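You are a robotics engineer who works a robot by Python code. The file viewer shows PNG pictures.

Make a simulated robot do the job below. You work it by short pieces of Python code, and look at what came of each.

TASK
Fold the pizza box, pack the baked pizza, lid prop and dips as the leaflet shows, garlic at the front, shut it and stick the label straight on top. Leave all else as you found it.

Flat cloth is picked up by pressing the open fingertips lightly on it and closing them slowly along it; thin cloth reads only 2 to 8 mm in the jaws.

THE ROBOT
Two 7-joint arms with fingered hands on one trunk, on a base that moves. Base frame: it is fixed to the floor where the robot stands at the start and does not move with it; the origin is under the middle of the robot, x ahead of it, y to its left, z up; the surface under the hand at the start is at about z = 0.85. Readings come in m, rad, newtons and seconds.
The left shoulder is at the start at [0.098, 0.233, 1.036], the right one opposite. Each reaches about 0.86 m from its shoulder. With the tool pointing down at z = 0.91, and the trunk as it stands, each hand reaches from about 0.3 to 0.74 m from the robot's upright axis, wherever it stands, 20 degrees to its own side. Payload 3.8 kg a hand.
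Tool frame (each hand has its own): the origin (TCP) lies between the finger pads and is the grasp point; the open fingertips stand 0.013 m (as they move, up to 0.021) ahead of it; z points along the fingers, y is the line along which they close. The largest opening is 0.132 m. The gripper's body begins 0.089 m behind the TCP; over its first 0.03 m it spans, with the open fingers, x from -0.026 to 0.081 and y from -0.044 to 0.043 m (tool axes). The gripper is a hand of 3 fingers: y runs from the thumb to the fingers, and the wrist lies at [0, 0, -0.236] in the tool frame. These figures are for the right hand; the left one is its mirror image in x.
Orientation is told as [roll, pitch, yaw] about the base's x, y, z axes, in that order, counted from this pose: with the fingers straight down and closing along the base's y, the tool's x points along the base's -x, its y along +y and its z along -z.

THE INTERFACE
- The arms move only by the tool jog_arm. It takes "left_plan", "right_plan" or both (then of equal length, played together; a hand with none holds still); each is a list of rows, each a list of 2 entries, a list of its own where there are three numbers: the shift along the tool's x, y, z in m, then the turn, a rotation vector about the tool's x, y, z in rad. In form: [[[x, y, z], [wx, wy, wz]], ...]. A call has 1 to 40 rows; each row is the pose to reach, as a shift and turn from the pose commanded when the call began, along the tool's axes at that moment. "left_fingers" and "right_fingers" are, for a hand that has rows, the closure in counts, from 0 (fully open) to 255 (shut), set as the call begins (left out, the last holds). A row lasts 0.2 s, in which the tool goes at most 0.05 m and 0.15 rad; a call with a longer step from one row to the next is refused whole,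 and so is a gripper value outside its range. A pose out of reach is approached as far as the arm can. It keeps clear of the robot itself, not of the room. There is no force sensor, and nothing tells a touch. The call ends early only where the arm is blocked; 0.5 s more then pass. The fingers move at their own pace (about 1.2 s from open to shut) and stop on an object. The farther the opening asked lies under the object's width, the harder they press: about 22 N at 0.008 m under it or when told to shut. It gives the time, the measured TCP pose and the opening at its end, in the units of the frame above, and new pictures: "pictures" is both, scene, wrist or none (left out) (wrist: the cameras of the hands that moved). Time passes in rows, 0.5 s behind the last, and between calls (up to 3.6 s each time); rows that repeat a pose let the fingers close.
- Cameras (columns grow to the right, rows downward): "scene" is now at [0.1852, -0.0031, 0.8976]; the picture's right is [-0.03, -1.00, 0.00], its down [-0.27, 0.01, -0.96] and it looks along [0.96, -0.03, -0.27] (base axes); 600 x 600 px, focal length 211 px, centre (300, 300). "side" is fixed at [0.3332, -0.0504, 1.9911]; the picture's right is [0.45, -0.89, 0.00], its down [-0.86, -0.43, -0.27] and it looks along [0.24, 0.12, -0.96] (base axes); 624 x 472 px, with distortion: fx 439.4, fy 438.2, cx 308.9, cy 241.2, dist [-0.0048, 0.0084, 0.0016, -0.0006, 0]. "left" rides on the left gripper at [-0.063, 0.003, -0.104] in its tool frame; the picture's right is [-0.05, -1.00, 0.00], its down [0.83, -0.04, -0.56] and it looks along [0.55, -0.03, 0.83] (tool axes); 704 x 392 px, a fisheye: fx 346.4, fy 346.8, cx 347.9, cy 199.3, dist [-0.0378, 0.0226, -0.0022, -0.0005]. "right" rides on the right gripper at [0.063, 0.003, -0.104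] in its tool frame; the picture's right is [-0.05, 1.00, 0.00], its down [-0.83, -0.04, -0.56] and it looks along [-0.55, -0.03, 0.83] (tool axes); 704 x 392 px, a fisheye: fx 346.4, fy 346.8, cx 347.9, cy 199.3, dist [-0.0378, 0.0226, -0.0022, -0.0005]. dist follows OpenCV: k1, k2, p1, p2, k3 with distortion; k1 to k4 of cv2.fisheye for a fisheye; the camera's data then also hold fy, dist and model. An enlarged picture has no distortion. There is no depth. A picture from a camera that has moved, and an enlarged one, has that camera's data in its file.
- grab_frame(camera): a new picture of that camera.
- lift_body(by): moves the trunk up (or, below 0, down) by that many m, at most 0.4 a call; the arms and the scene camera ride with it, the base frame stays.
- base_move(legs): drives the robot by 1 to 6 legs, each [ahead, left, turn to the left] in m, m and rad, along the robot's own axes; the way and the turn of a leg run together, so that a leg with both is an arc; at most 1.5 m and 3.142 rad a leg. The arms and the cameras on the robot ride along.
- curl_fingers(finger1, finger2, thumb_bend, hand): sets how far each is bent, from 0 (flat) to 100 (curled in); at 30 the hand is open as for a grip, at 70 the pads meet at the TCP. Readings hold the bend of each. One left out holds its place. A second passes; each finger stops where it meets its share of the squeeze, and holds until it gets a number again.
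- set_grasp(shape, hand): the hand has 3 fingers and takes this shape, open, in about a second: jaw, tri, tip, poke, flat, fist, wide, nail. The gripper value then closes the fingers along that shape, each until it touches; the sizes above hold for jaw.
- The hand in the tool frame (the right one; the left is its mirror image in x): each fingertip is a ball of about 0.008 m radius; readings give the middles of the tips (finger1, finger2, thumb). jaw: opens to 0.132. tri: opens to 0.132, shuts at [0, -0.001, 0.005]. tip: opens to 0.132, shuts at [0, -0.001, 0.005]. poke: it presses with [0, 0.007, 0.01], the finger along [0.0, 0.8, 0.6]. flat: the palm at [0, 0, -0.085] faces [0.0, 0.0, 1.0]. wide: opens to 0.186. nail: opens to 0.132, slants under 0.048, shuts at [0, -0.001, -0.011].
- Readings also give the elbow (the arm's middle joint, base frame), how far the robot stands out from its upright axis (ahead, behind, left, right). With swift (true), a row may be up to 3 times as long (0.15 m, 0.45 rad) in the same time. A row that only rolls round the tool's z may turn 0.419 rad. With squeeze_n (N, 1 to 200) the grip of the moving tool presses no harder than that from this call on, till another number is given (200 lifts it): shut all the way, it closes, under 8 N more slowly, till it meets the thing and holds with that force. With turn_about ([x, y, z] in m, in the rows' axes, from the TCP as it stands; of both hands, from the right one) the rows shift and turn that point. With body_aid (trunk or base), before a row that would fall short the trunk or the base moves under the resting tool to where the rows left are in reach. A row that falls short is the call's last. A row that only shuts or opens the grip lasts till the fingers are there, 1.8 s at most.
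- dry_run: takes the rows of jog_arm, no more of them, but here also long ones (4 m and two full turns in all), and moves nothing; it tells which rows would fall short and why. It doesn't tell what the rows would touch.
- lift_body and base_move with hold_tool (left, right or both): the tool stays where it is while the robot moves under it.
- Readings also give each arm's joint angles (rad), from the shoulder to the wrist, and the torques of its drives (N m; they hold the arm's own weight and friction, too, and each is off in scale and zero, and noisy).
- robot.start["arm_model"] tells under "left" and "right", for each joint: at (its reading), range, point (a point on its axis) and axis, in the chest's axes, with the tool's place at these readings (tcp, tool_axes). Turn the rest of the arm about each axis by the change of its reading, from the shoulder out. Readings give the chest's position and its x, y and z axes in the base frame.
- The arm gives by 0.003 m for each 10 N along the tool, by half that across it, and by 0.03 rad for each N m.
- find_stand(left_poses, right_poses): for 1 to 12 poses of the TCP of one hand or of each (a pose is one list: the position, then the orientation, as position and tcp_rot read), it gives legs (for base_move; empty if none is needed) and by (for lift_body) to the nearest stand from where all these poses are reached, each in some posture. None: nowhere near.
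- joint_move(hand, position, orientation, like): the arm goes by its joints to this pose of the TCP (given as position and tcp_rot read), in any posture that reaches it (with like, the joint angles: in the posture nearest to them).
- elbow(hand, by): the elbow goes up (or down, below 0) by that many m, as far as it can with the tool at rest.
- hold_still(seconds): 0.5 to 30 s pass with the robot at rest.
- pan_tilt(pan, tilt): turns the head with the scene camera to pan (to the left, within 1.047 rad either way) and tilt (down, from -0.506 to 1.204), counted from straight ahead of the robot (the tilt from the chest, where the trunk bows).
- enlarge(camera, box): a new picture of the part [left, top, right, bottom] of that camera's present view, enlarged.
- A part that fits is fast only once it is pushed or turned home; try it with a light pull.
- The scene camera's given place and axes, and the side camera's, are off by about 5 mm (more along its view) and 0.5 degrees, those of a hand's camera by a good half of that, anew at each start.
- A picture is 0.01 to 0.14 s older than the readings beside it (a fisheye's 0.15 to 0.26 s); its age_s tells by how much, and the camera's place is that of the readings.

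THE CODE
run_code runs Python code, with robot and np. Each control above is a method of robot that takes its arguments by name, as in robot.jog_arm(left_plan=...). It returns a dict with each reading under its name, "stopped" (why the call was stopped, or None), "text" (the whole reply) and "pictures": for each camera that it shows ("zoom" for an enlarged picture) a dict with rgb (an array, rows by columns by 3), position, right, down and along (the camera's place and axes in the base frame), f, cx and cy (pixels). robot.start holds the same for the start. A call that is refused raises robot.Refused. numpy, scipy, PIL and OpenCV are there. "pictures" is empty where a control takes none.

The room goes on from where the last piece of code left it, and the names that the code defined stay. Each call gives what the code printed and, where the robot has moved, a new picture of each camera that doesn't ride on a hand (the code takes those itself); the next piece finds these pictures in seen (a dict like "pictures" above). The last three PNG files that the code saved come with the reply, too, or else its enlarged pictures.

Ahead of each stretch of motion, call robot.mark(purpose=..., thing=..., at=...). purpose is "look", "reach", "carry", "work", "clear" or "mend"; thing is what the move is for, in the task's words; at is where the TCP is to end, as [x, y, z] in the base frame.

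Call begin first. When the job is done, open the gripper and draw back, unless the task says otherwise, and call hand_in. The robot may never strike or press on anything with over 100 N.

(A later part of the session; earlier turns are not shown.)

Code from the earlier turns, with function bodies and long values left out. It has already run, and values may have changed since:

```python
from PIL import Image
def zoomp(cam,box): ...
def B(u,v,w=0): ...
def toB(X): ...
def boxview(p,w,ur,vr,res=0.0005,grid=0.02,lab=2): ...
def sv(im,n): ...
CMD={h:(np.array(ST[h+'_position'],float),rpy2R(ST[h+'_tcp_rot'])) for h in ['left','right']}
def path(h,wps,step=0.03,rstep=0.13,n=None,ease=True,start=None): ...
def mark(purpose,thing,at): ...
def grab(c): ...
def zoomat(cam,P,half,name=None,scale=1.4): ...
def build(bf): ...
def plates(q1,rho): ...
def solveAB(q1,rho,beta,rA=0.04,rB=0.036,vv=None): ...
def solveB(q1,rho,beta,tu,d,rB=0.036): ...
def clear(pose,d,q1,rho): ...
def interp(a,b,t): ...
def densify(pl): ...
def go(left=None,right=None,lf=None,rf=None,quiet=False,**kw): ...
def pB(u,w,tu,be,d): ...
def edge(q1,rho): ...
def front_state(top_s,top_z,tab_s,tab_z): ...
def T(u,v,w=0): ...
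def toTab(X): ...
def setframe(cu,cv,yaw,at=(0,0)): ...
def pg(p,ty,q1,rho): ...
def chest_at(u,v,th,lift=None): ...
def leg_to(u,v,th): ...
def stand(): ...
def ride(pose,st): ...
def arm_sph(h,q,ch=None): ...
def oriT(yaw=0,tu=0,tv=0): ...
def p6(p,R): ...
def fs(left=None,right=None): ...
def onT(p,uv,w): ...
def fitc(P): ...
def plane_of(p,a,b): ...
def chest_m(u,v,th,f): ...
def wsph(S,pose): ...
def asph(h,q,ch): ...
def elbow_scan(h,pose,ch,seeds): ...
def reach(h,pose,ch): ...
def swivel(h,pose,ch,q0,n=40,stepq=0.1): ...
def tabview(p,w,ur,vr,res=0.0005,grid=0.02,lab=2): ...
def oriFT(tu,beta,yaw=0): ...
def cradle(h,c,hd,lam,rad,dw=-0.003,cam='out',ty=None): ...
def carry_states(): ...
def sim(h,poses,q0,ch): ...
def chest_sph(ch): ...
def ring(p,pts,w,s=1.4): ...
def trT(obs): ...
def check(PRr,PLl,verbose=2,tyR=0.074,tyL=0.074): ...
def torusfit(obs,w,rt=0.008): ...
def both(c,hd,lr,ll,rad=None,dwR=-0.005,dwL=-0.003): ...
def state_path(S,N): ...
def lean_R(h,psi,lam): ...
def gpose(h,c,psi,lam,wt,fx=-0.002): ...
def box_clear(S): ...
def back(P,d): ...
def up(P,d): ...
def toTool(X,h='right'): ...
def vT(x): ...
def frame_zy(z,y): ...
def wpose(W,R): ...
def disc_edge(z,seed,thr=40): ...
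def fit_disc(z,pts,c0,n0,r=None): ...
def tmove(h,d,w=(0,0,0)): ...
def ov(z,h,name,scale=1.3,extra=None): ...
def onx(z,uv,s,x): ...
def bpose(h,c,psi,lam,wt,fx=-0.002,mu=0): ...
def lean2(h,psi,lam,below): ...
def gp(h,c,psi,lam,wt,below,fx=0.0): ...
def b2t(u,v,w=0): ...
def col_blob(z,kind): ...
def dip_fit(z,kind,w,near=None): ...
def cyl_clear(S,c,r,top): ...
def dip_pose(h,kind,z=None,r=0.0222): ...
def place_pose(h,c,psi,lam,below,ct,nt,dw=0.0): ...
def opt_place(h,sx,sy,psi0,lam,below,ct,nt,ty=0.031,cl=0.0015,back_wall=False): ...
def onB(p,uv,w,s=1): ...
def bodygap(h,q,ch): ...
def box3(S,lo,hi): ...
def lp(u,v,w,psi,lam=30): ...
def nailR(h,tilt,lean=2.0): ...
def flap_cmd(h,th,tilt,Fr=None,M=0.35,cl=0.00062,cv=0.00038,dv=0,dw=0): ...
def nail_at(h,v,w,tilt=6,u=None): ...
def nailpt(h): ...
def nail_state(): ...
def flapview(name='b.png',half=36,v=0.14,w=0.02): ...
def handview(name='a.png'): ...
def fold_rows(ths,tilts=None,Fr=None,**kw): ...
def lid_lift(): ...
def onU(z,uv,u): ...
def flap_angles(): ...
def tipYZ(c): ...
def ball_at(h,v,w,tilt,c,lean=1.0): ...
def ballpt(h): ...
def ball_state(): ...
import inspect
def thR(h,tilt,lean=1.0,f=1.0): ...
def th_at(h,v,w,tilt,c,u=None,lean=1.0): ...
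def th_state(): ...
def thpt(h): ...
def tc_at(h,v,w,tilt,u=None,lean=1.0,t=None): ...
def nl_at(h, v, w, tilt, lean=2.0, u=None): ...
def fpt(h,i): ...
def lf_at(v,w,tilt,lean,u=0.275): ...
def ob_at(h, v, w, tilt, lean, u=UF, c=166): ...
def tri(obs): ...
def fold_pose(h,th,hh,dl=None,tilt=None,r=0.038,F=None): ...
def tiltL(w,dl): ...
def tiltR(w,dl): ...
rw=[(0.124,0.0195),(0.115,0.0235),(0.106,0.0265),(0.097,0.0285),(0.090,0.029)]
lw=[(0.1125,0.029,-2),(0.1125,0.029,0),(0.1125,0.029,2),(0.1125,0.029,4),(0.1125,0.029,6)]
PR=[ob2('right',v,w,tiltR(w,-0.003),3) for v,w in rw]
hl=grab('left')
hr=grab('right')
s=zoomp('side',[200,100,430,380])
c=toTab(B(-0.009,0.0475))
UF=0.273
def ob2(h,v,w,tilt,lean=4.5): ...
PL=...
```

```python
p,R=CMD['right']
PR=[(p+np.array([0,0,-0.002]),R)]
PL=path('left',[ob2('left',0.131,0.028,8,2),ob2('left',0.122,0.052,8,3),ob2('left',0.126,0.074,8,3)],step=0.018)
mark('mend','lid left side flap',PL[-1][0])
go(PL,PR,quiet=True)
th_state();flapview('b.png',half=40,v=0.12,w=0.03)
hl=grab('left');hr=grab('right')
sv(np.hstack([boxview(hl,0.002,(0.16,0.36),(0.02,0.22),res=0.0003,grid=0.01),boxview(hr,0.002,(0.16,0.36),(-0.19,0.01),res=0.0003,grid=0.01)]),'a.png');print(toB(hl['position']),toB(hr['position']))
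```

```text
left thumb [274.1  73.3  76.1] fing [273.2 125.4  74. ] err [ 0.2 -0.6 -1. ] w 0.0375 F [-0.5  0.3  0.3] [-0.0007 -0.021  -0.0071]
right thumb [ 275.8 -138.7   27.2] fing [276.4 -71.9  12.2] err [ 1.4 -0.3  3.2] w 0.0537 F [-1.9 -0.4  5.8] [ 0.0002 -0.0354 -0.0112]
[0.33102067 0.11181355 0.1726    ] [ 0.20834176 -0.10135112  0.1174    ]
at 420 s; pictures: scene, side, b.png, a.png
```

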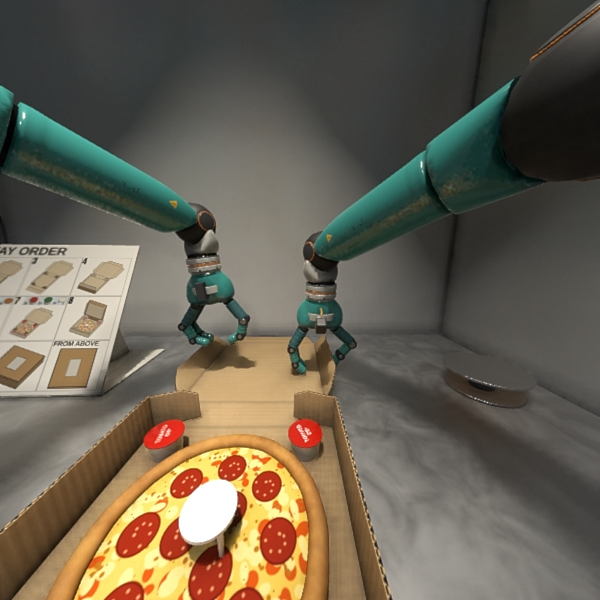

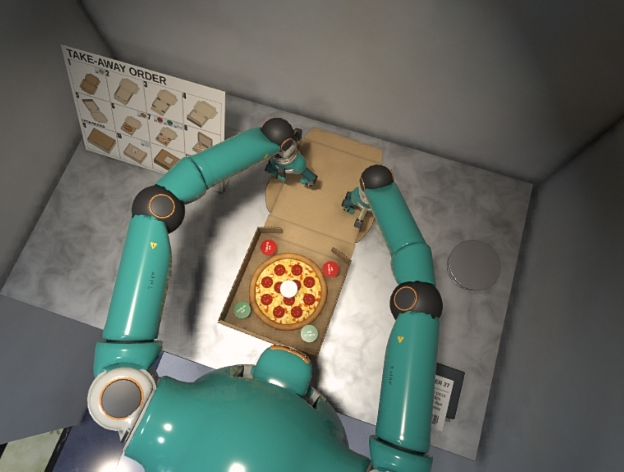

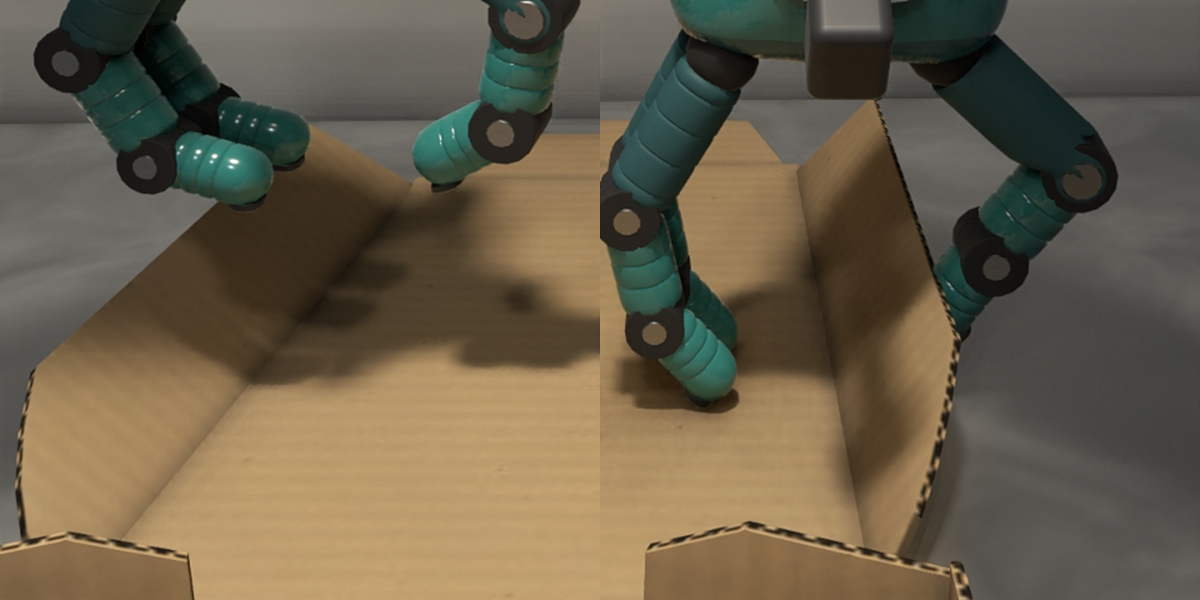

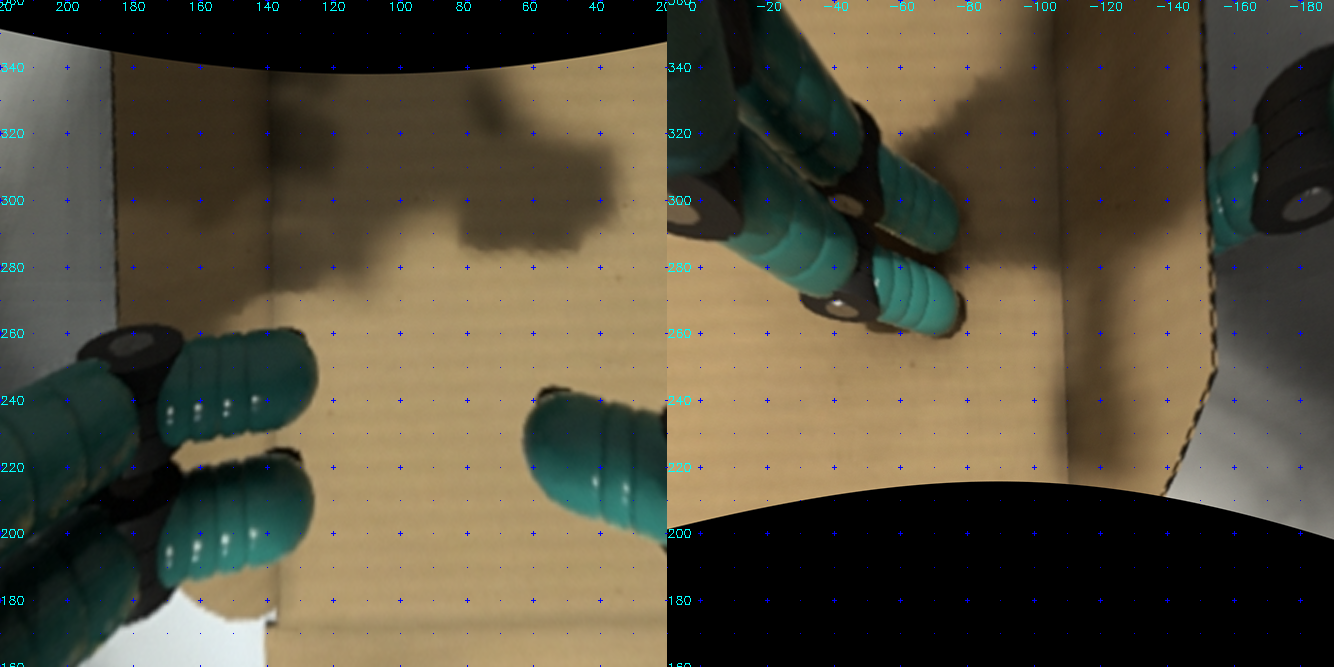

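```python
PL=path('left',[ob2('left',0.165,0.070,8,3),ob2('left',0.188,0.045,8,3),ob2('left',0.184,0.016,8,2),ob2('left',0.168,0.0125,7,2)],step=0.022)
PR=path('right',[ob2('right',0.1365,0.0235,tiltR(0.0235,-0.004),3)],n=4)
mark('reach','lid side flaps',PL[-1][0])
go(PL,PR,quiet=True)
rw=[(0.1365,0.0235),(0.1355,0.0235),(0.133,0.024),(0.130,0.0255),(0.126,0.0275),(0.122,0.029),(0.119,0.030)]
lw=[0.159,0.150,0.142,0.135,0.129,0.125,0.122]
PR=[ob2('right',v,w,tiltR(w,-0.004),4) for v,w in rw];PL=[ob2('left',v,0.0125,5.5,2) for v in lw]
mark('work','fold lid side flaps',PR[-1][0])
go(PL,PR,quiet=True)
def flapviews(cl=0.0):
    hl=grab('left');hr=grab('right')
    sv(np.hstack([boxview(hl,0.002,(0.16,0.36),(0.02+cl,0.22+cl),res=0.0003,grid=0.01),boxview(hr,0.002,(0.16,0.36),(-0.2+cl,0.0+cl),res=0.0003,grid=0.01)]),'a.png');print(toB(hl['position']),toB(hr['position']))
th_state();flapview('b.png',half=40,v=0.11,w=0.03);flapviews()
```

```text
left thumb [276.1  77.1  12.9] fing [275.3 135.9  11.9] err [ 2.6  9.  -0.3] w 0.0438 F [ 0.3 11.9  2.5] [-0.0002 -0.0227 -0.007 ]
right thumb [ 275.9 -131.9   26.8] fing [277.5 -60.6  12.9] err [ 2.8 -4.1  0.9] w 0.058 F [-2.4 -8.7  2.5] [-0.0001 -0.0404 -0.0094]
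[0.33460038 0.11141891 0.11      ] [ 0.20628461 -0.08853947  0.1155    ]
at 424 s; pictures: scene, side, b.png, a.png
```

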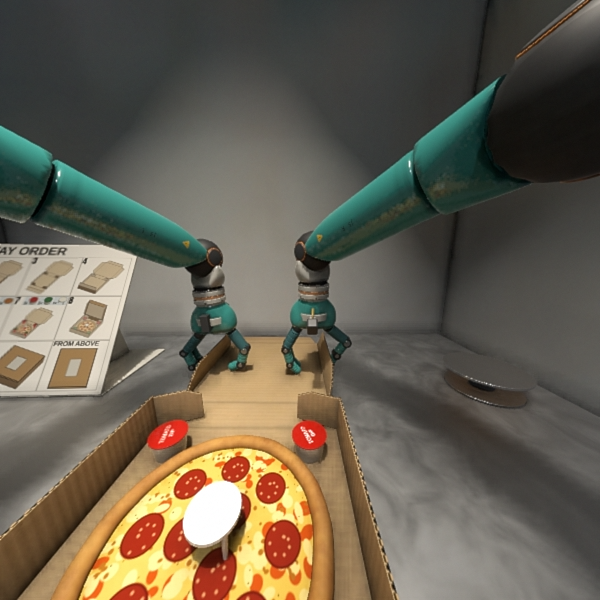

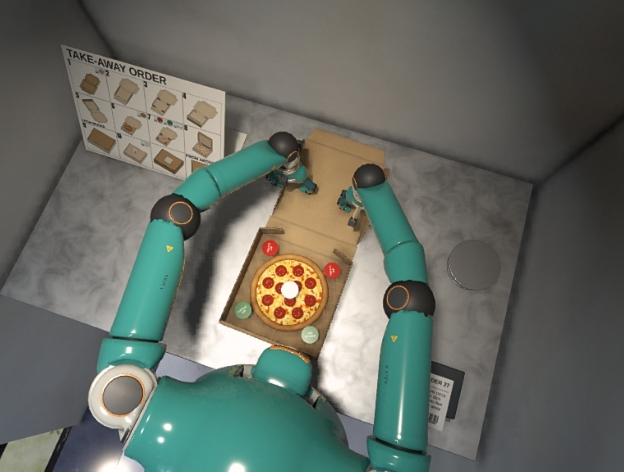

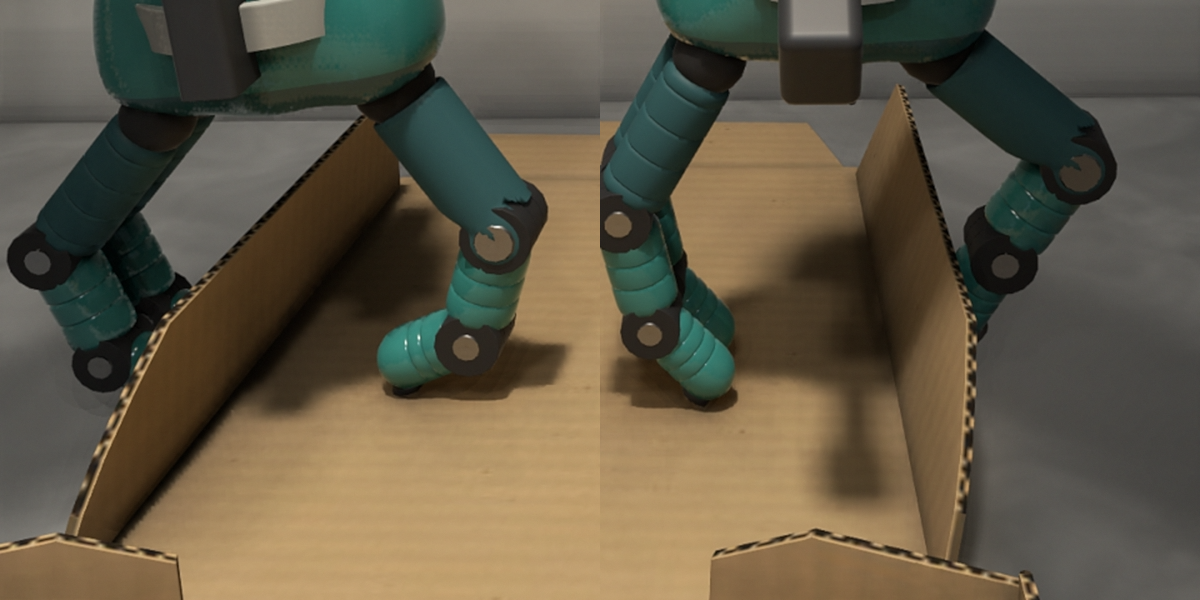

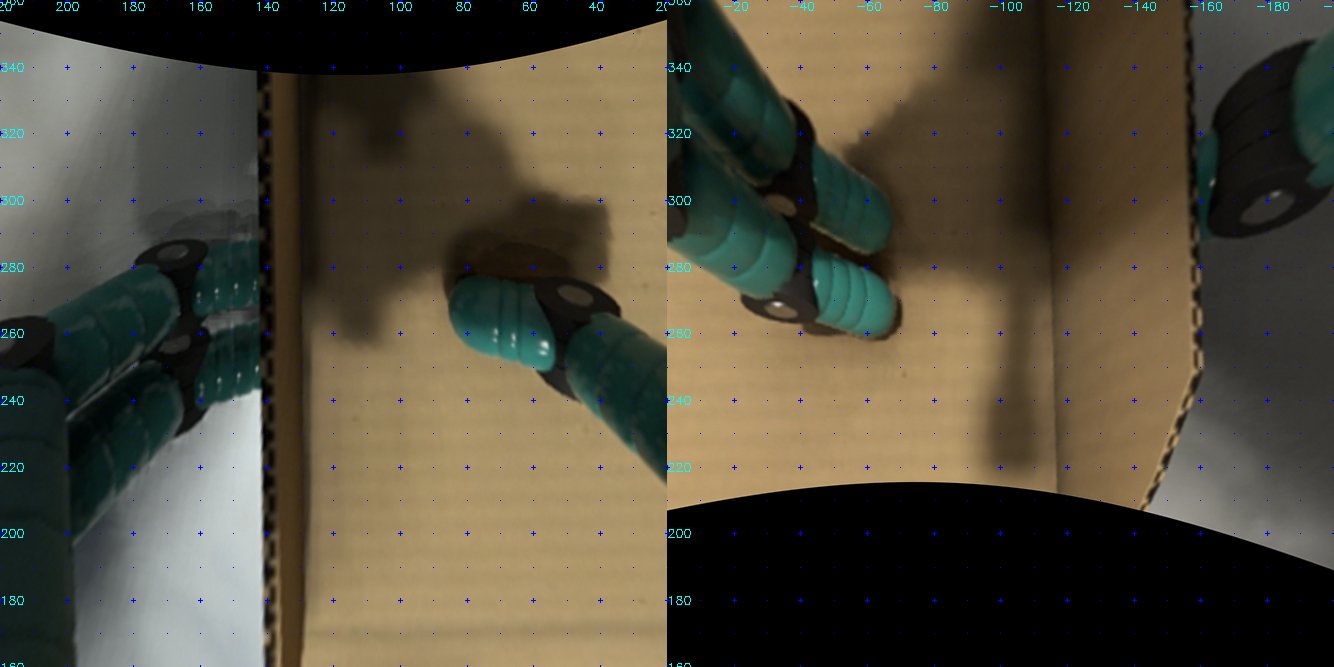

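```python
rw=[(0.116,0.0305,-2),(0.1125,0.031,-1),(0.109,0.031,1),(0.1055,0.031,3)]
lw=[0.120,0.1185,0.117,0.116]
PR=[ob2('right',v,w,t,4.5) for v,w,t in rw];PL=[ob2('left',v,0.0125,5.5,2) for v in lw]
go(PL,PR,quiet=True)
th_state();flapview('b.png',half=40,v=0.11,w=0.03);flapviews()
```

```text
left thumb [274.9  69.6  13.6] fing [274.1 129.8  12.7] err [1.5 7.6 0.4] w 0.0447 F [-0.2 12.2  4.4] [-0.0002 -0.0227 -0.007 ]
right thumb [ 275.2 -117.3   27.9] fing [276.8 -45.5  17.1] err [ 2.  -3.1  1.2] w 0.0583 F [-1.3 -8.9  1.2] [-0.0001 -0.0404 -0.0094]
[0.33498933 0.10516601 0.1104    ] [ 0.20580017 -0.07856624  0.1192    ]
at 425 s; pictures: scene, side, b.png, a.png
```

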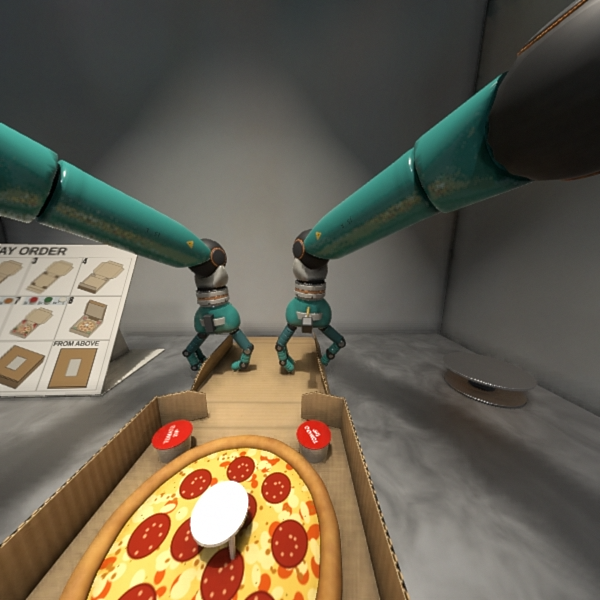

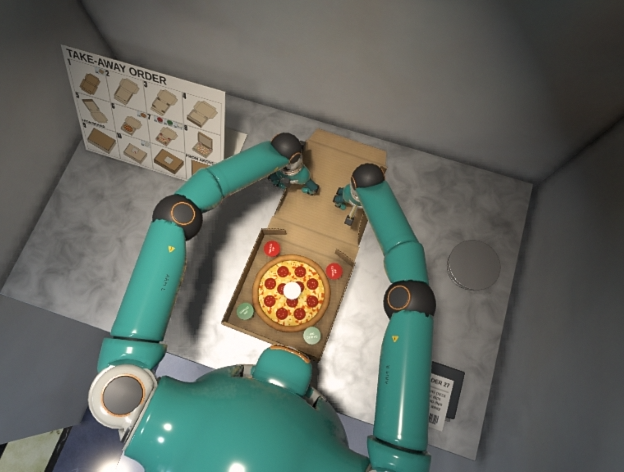

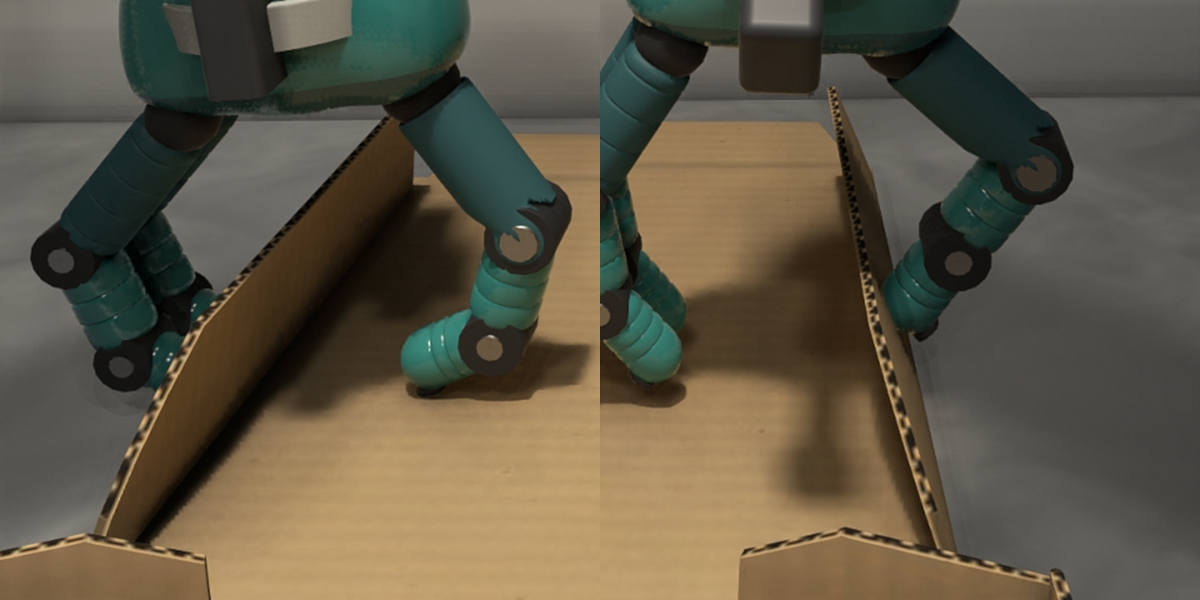

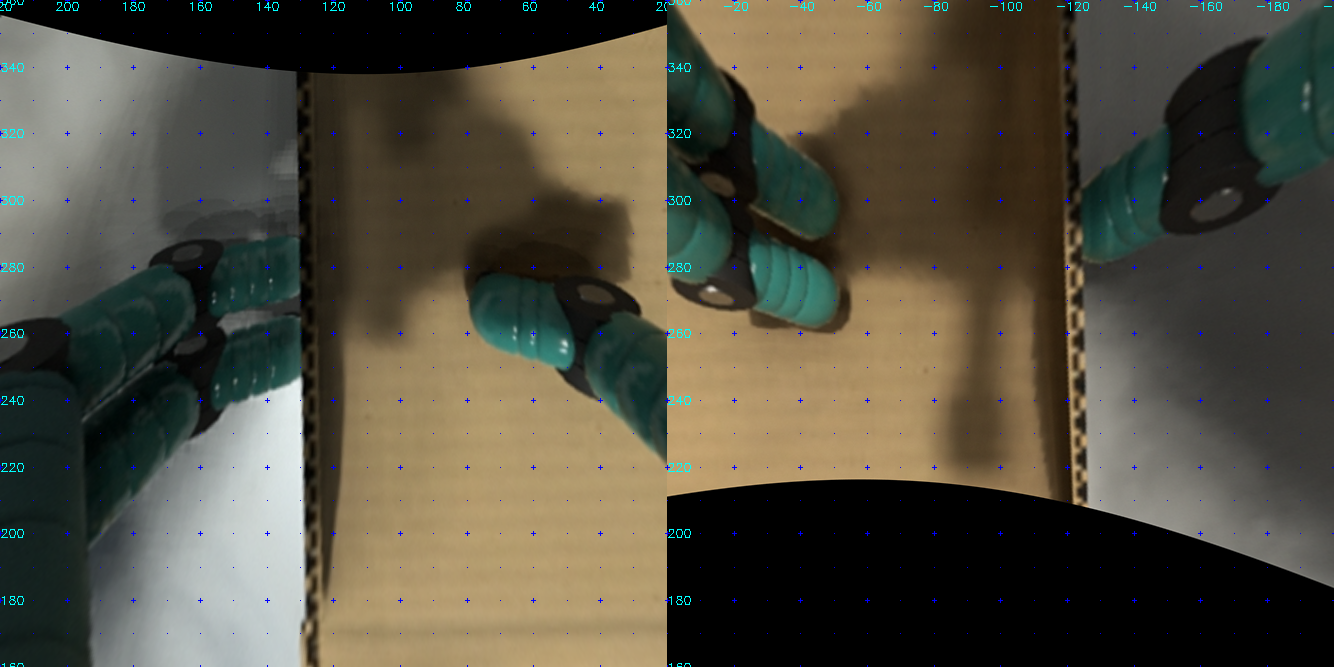

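```python
PR=[ob2('right',v,w,t,4.5) for v,w,t in [(0.102,0.031,4),(0.0985,0.031,5),(0.0985,0.031,5)]];PL=[ob2('left',0.116,0.0125,5.5,2)]
go(PL,PR,quiet=True);th_state();flapviews()
import shutil;shutil.copy('a.png','c.png')
PR=[ob2('right',v,w,t,4.5) for v,w,t in [(0.108,0.031,6),(0.120,0.029,9),(0.129,0.024,13),(0.131,0.018,16),(0.129,0.0145,17)]]
PL=[ob2('left',v,w,t,3) for v,w,t in [(0.121,0.0125,5.5),(0.131,0.014,5),(0.141,0.019,2),(0.146,0.025,-2),(0.146,0.028,-5)]]
go(PL,PR,quiet=True)
th_state();flapview('b.png',half=40,v=0.11,w=0.03);flapviews()
```

```text
left thumb [274.9  69.5  13.6] fing [274.1 129.7  12.7] err [1.5 7.5 0.4] w 0.0447 F [-0.6 11.9  4.6] [-0.0002 -0.0227 -0.007 ]
right thumb [ 276.2 -110.9   27.5] fing [277.8 -38.7  19.2] err [ 3.  -3.8  1.1] w 0.0586 F [-0.5 -8.8  1.6] [-0.0001 -0.0404 -0.0094]
[0.33498933 0.10516601 0.1105    ] [ 0.20533061 -0.07451414  0.1203    ]
left thumb [274.9  94.   16. ] fing [273.7 146.7  25.8] err [ 1.   0.7 -2.5] w 0.0393 F [-0.   1.  -1.3] [-0.0005 -0.0223 -0.0063]
right thumb [ 276.2 -129.9   14.6] fing [277.7 -64.4  17.2] err [2.9 0.  1.9] w 0.0526 F [-0.4 -2.6  0.8] [-0.0004 -0.0326 -0.012 ]
[0.33140428 0.11037729 0.1196    ] [ 0.20562307 -0.1209944   0.1077    ]
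at 428 s; pictures: scene, side, c.png, b.png, a.png
```

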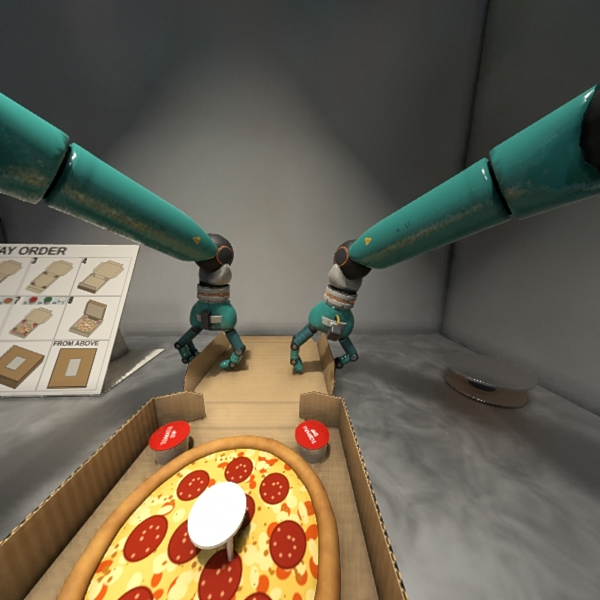

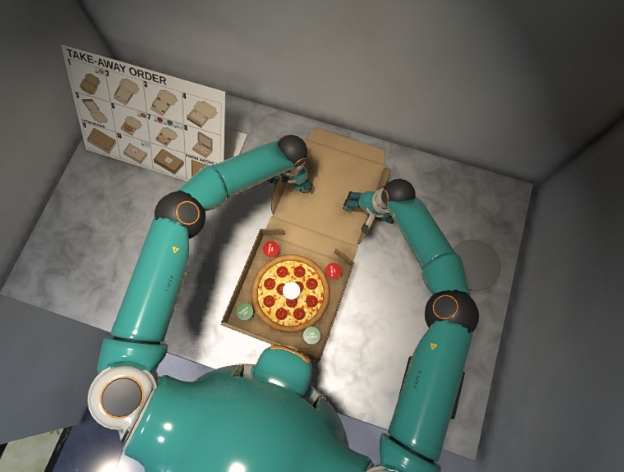

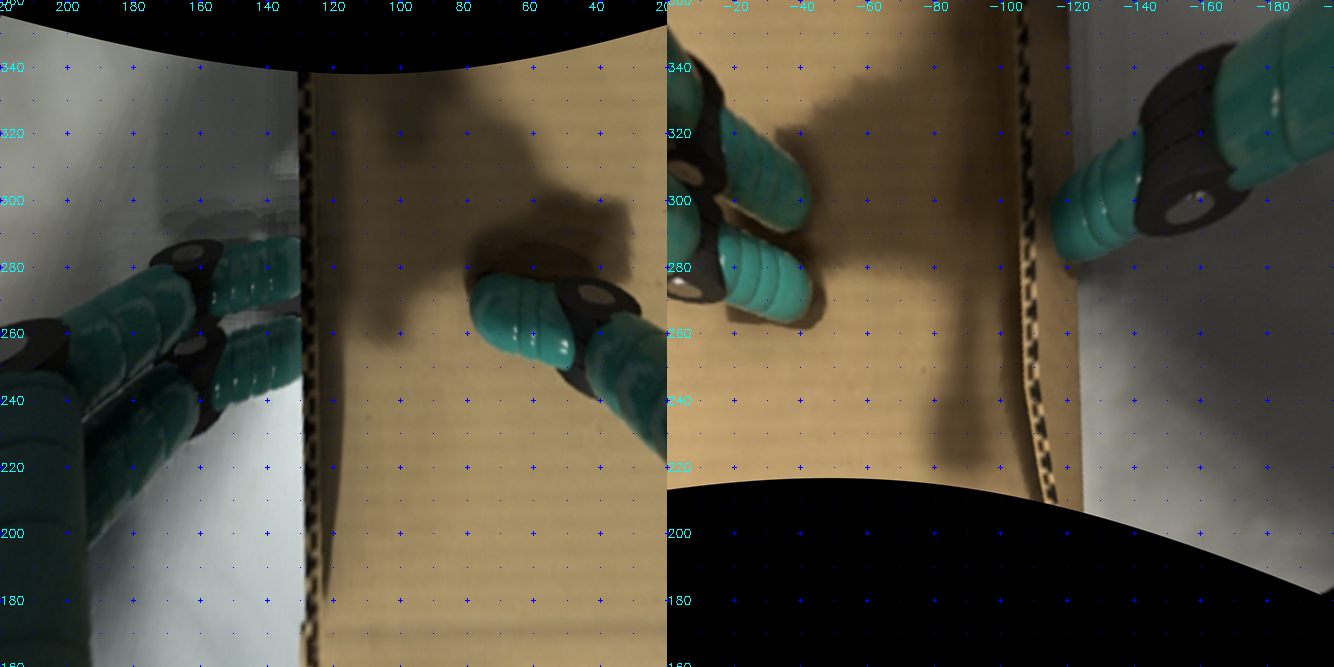

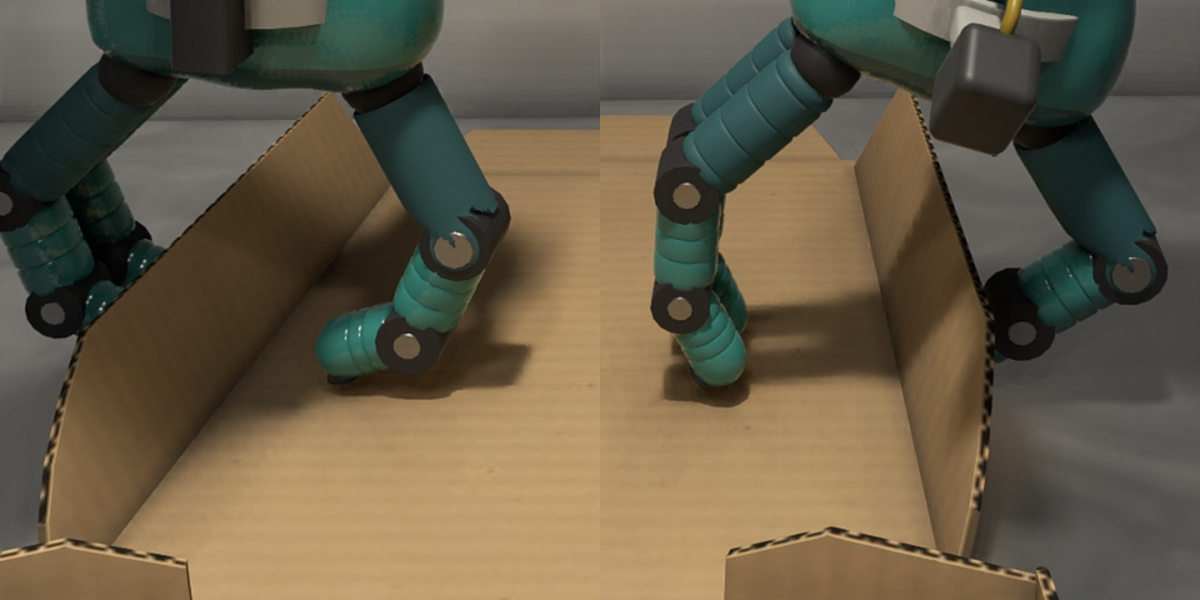

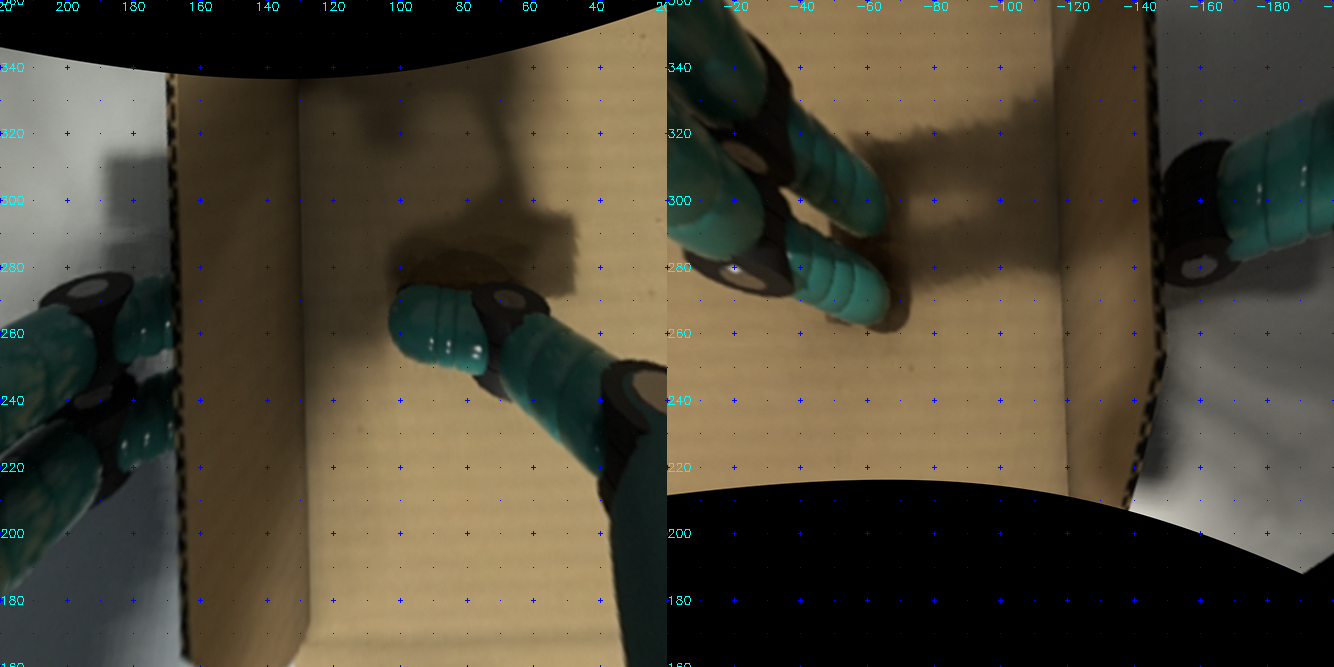

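```python
zl=zoomat('scene',B(0.30,0.135,0.02),45);zr=zoomat('scene',B(0.30,-0.125,0.02),45)
sv(zl['rgb'],'a.png');sv(zr['rgb'],'b.png')
s=zoomp('side',[250,120,410,250])
sv(boxview(s,0.002,(0.16,0.5),(-0.17,0.19),res=0.0004,grid=0.02),'c.png');print(toB(s['position']),toB(zl['position']))
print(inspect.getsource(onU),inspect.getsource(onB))
```

```text
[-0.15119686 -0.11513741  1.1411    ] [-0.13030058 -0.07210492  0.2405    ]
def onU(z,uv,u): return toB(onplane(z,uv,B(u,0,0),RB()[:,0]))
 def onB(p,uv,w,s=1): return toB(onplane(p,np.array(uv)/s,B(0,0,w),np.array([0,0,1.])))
at 428 s; pictures: a.png, b.png, c.png
```

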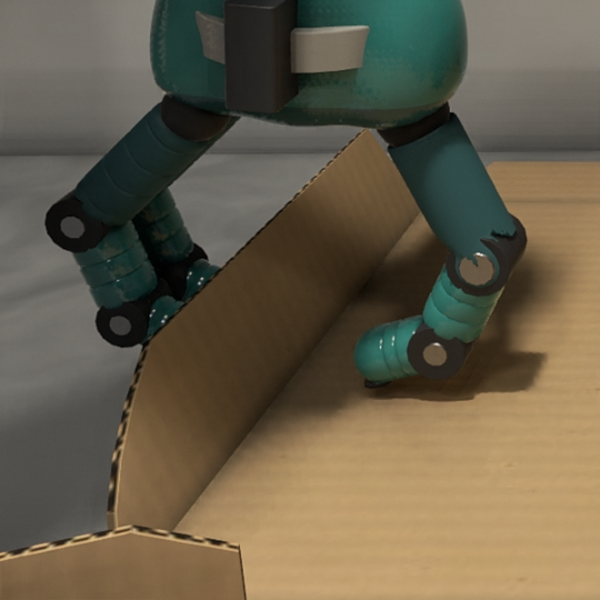

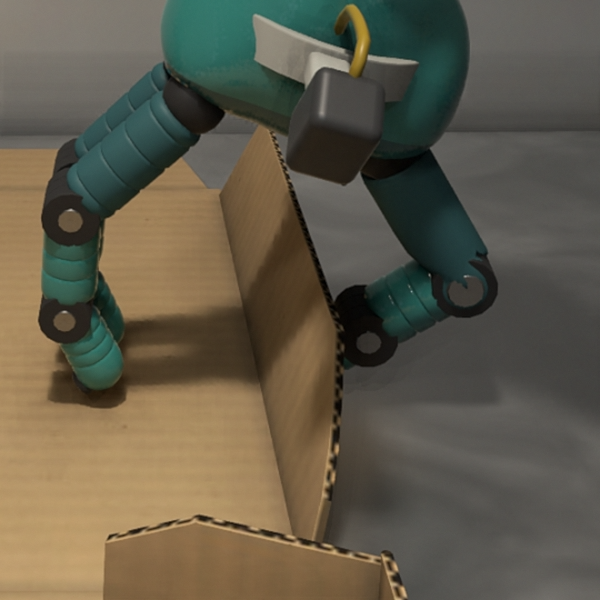

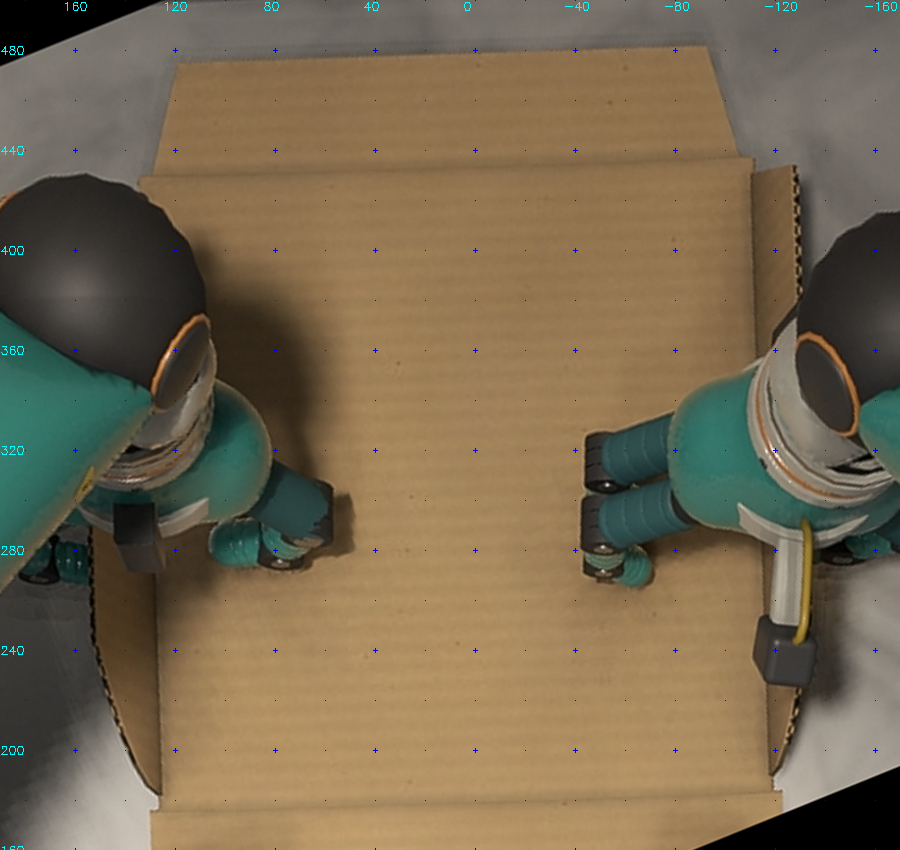

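```python
PR=[ob2('right',v,0.0145,17,4.5) for v in (0.126,0.123,0.120,0.1175,0.116,0.115)]
PL=[ob2('left',v,w,t,3) for v,w,t in [(0.141,0.029,-6),(0.135,0.0295,-6),(0.129,0.030,-5),(0.124,0.030,-3),(0.1205,0.030,-1),(0.118,0.030,0)]]
mark('work','fold lid side flaps',PL[-1][0])
go(PL,PR,quiet=True)
def flapang():
    s=zoomp('side',[250,120,410,250]);sv(boxview(s,0.002,(0.16,0.5),(-0.17,0.19),res=0.0004,grid=0.02),'c.png')
th_state();flapviews();flapang();flapview('b.png',half=40,v=0.11,w=0.03)
```

```text
left thumb [272.8  69.4  22.5] fing [272.2 125.8  27.8] err [-1.   4.8 -2.5] w 0.043 F [-2.1  6.8  1.5] [-0.0005 -0.0223 -0.0063]
right thumb [ 275.6 -123.6   13.6] fing [277.3 -54.4  17.1] err [ 2.5 -4.   2. ] w 0.0556 F [ 0.3 -9.5  2.5] [-0.0002 -0.0365 -0.0118]
[0.3321862  0.09425902 0.1245    ] [ 0.20608344 -0.10929278  0.1082    ]
at 430 s; pictures: scene, side, a.png, c.png, b.png
```

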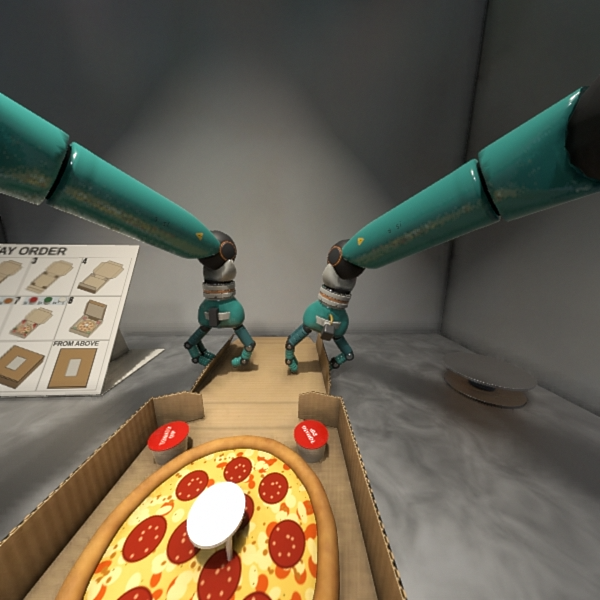

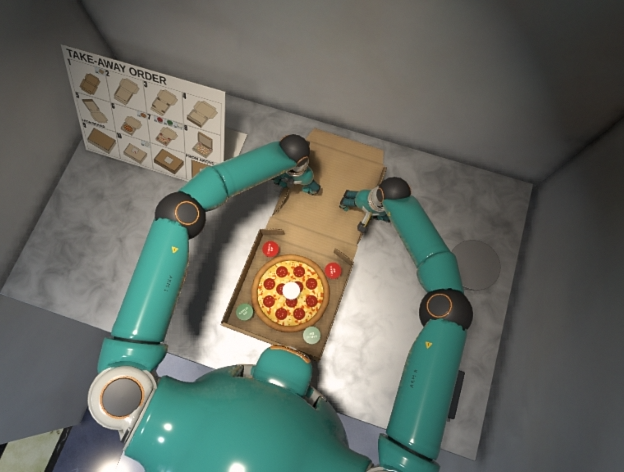

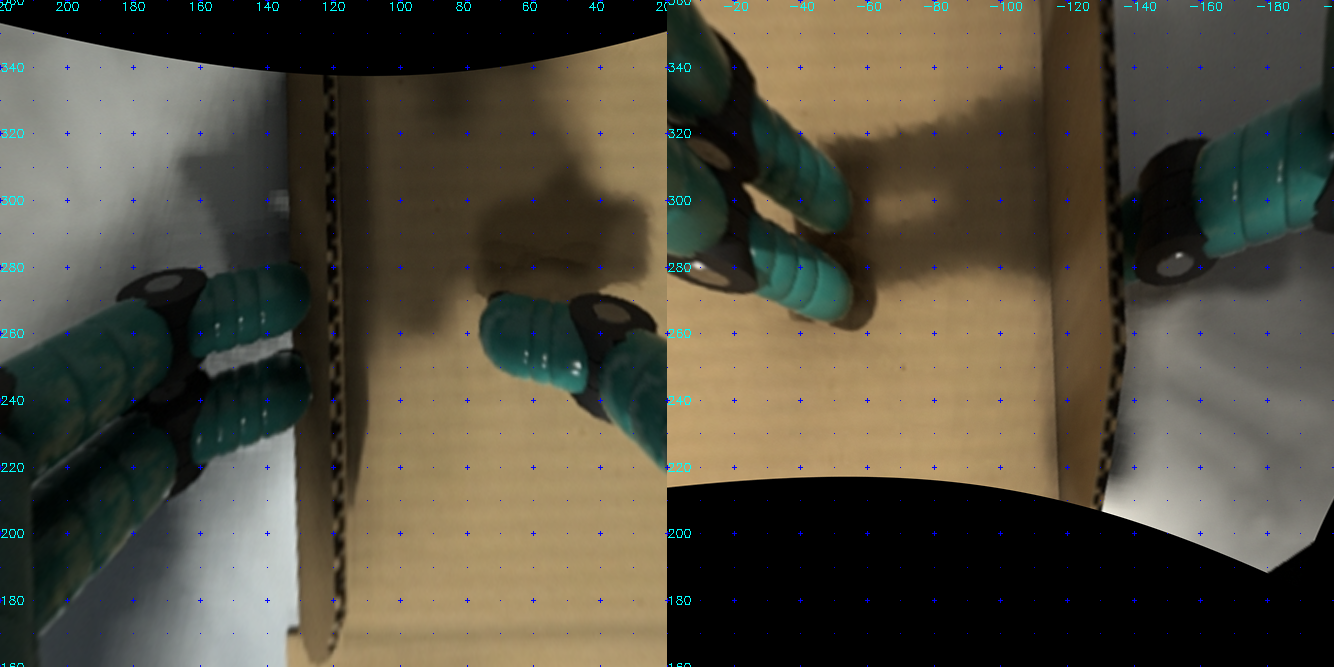

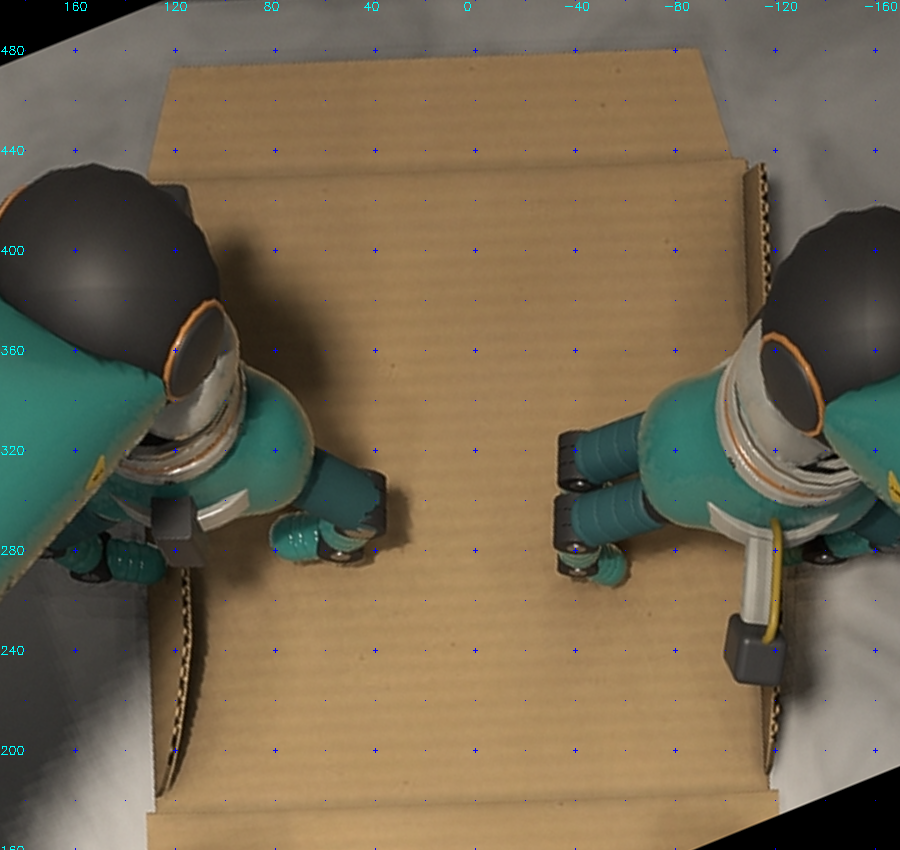

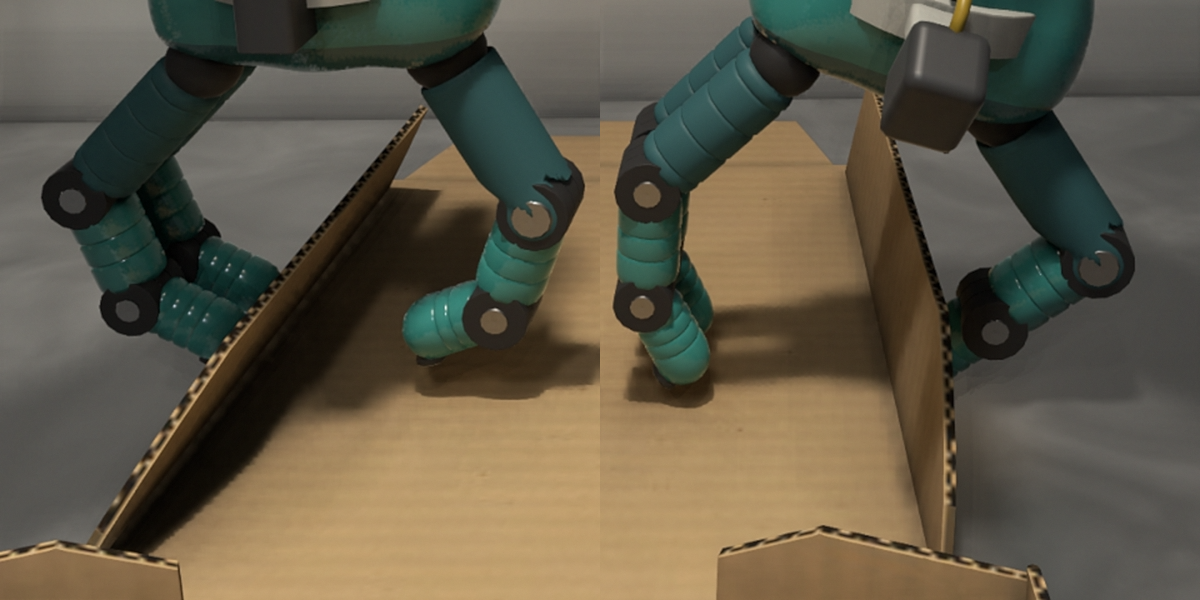

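```python
PL=[ob2('left',v,w,t,2.5) for v,w,t in [(0.126,0.029,1),(0.138,0.026,3),(0.143,0.019,5),(0.141,0.0135,6)]]
PR=[ob2('right',v,w,t,4.5) for v,w,t in [(0.120,0.0155,16),(0.128,0.020,12),(0.134,0.026,6),(0.135,0.030,0)]]
go(PL,PR,quiet=True)
flapang();shutil.copy('c.png','d.png')
PL=[ob2('left',v,0.0125,6,2) for v in (0.136,0.131,0.126,0.122,0.119,0.117,0.116)]
PR=[ob2('right',v,w,t,4.5) for v,w,t in [(0.129,0.0305,-1),(0.121,0.031,-1),(0.113,0.031,1),(0.106,0.031,3),(0.100,0.031,5),(0.096,0.030,6),(0.0935,0.028,7)]]
go(PL,PR,quiet=True)
th_state();flapviews();flapang()
sv(np.hstack([np.array(Image.open('d.png'))[:,:,:3],np.array(Image.open('c.png'))[:,:,:3]]),'c.png');flapview('b.png',half=40,v=0.11,w=0.03)
```

```text
left thumb [274.3  72.7  14.8] fing [273.1 130.3  12.7] err [0.7 8.8 0.1] w 0.0435 F [-0.3 13.2  4.9] [-0.0004 -0.0209 -0.0082]
right thumb [ 275.6 -104.4   28.5] fing [277.2 -32.5  21. ] err [ 2.3 -3.   3.6] w 0.0582 F [ -1.8 -10.2   5.3] [-0.0005 -0.0397 -0.0111]
[0.3334111  0.10549644 0.11      ] [ 0.20495387 -0.07177406  0.1193    ]
at 434 s; pictures: scene, side, a.png, c.png, b.png
```

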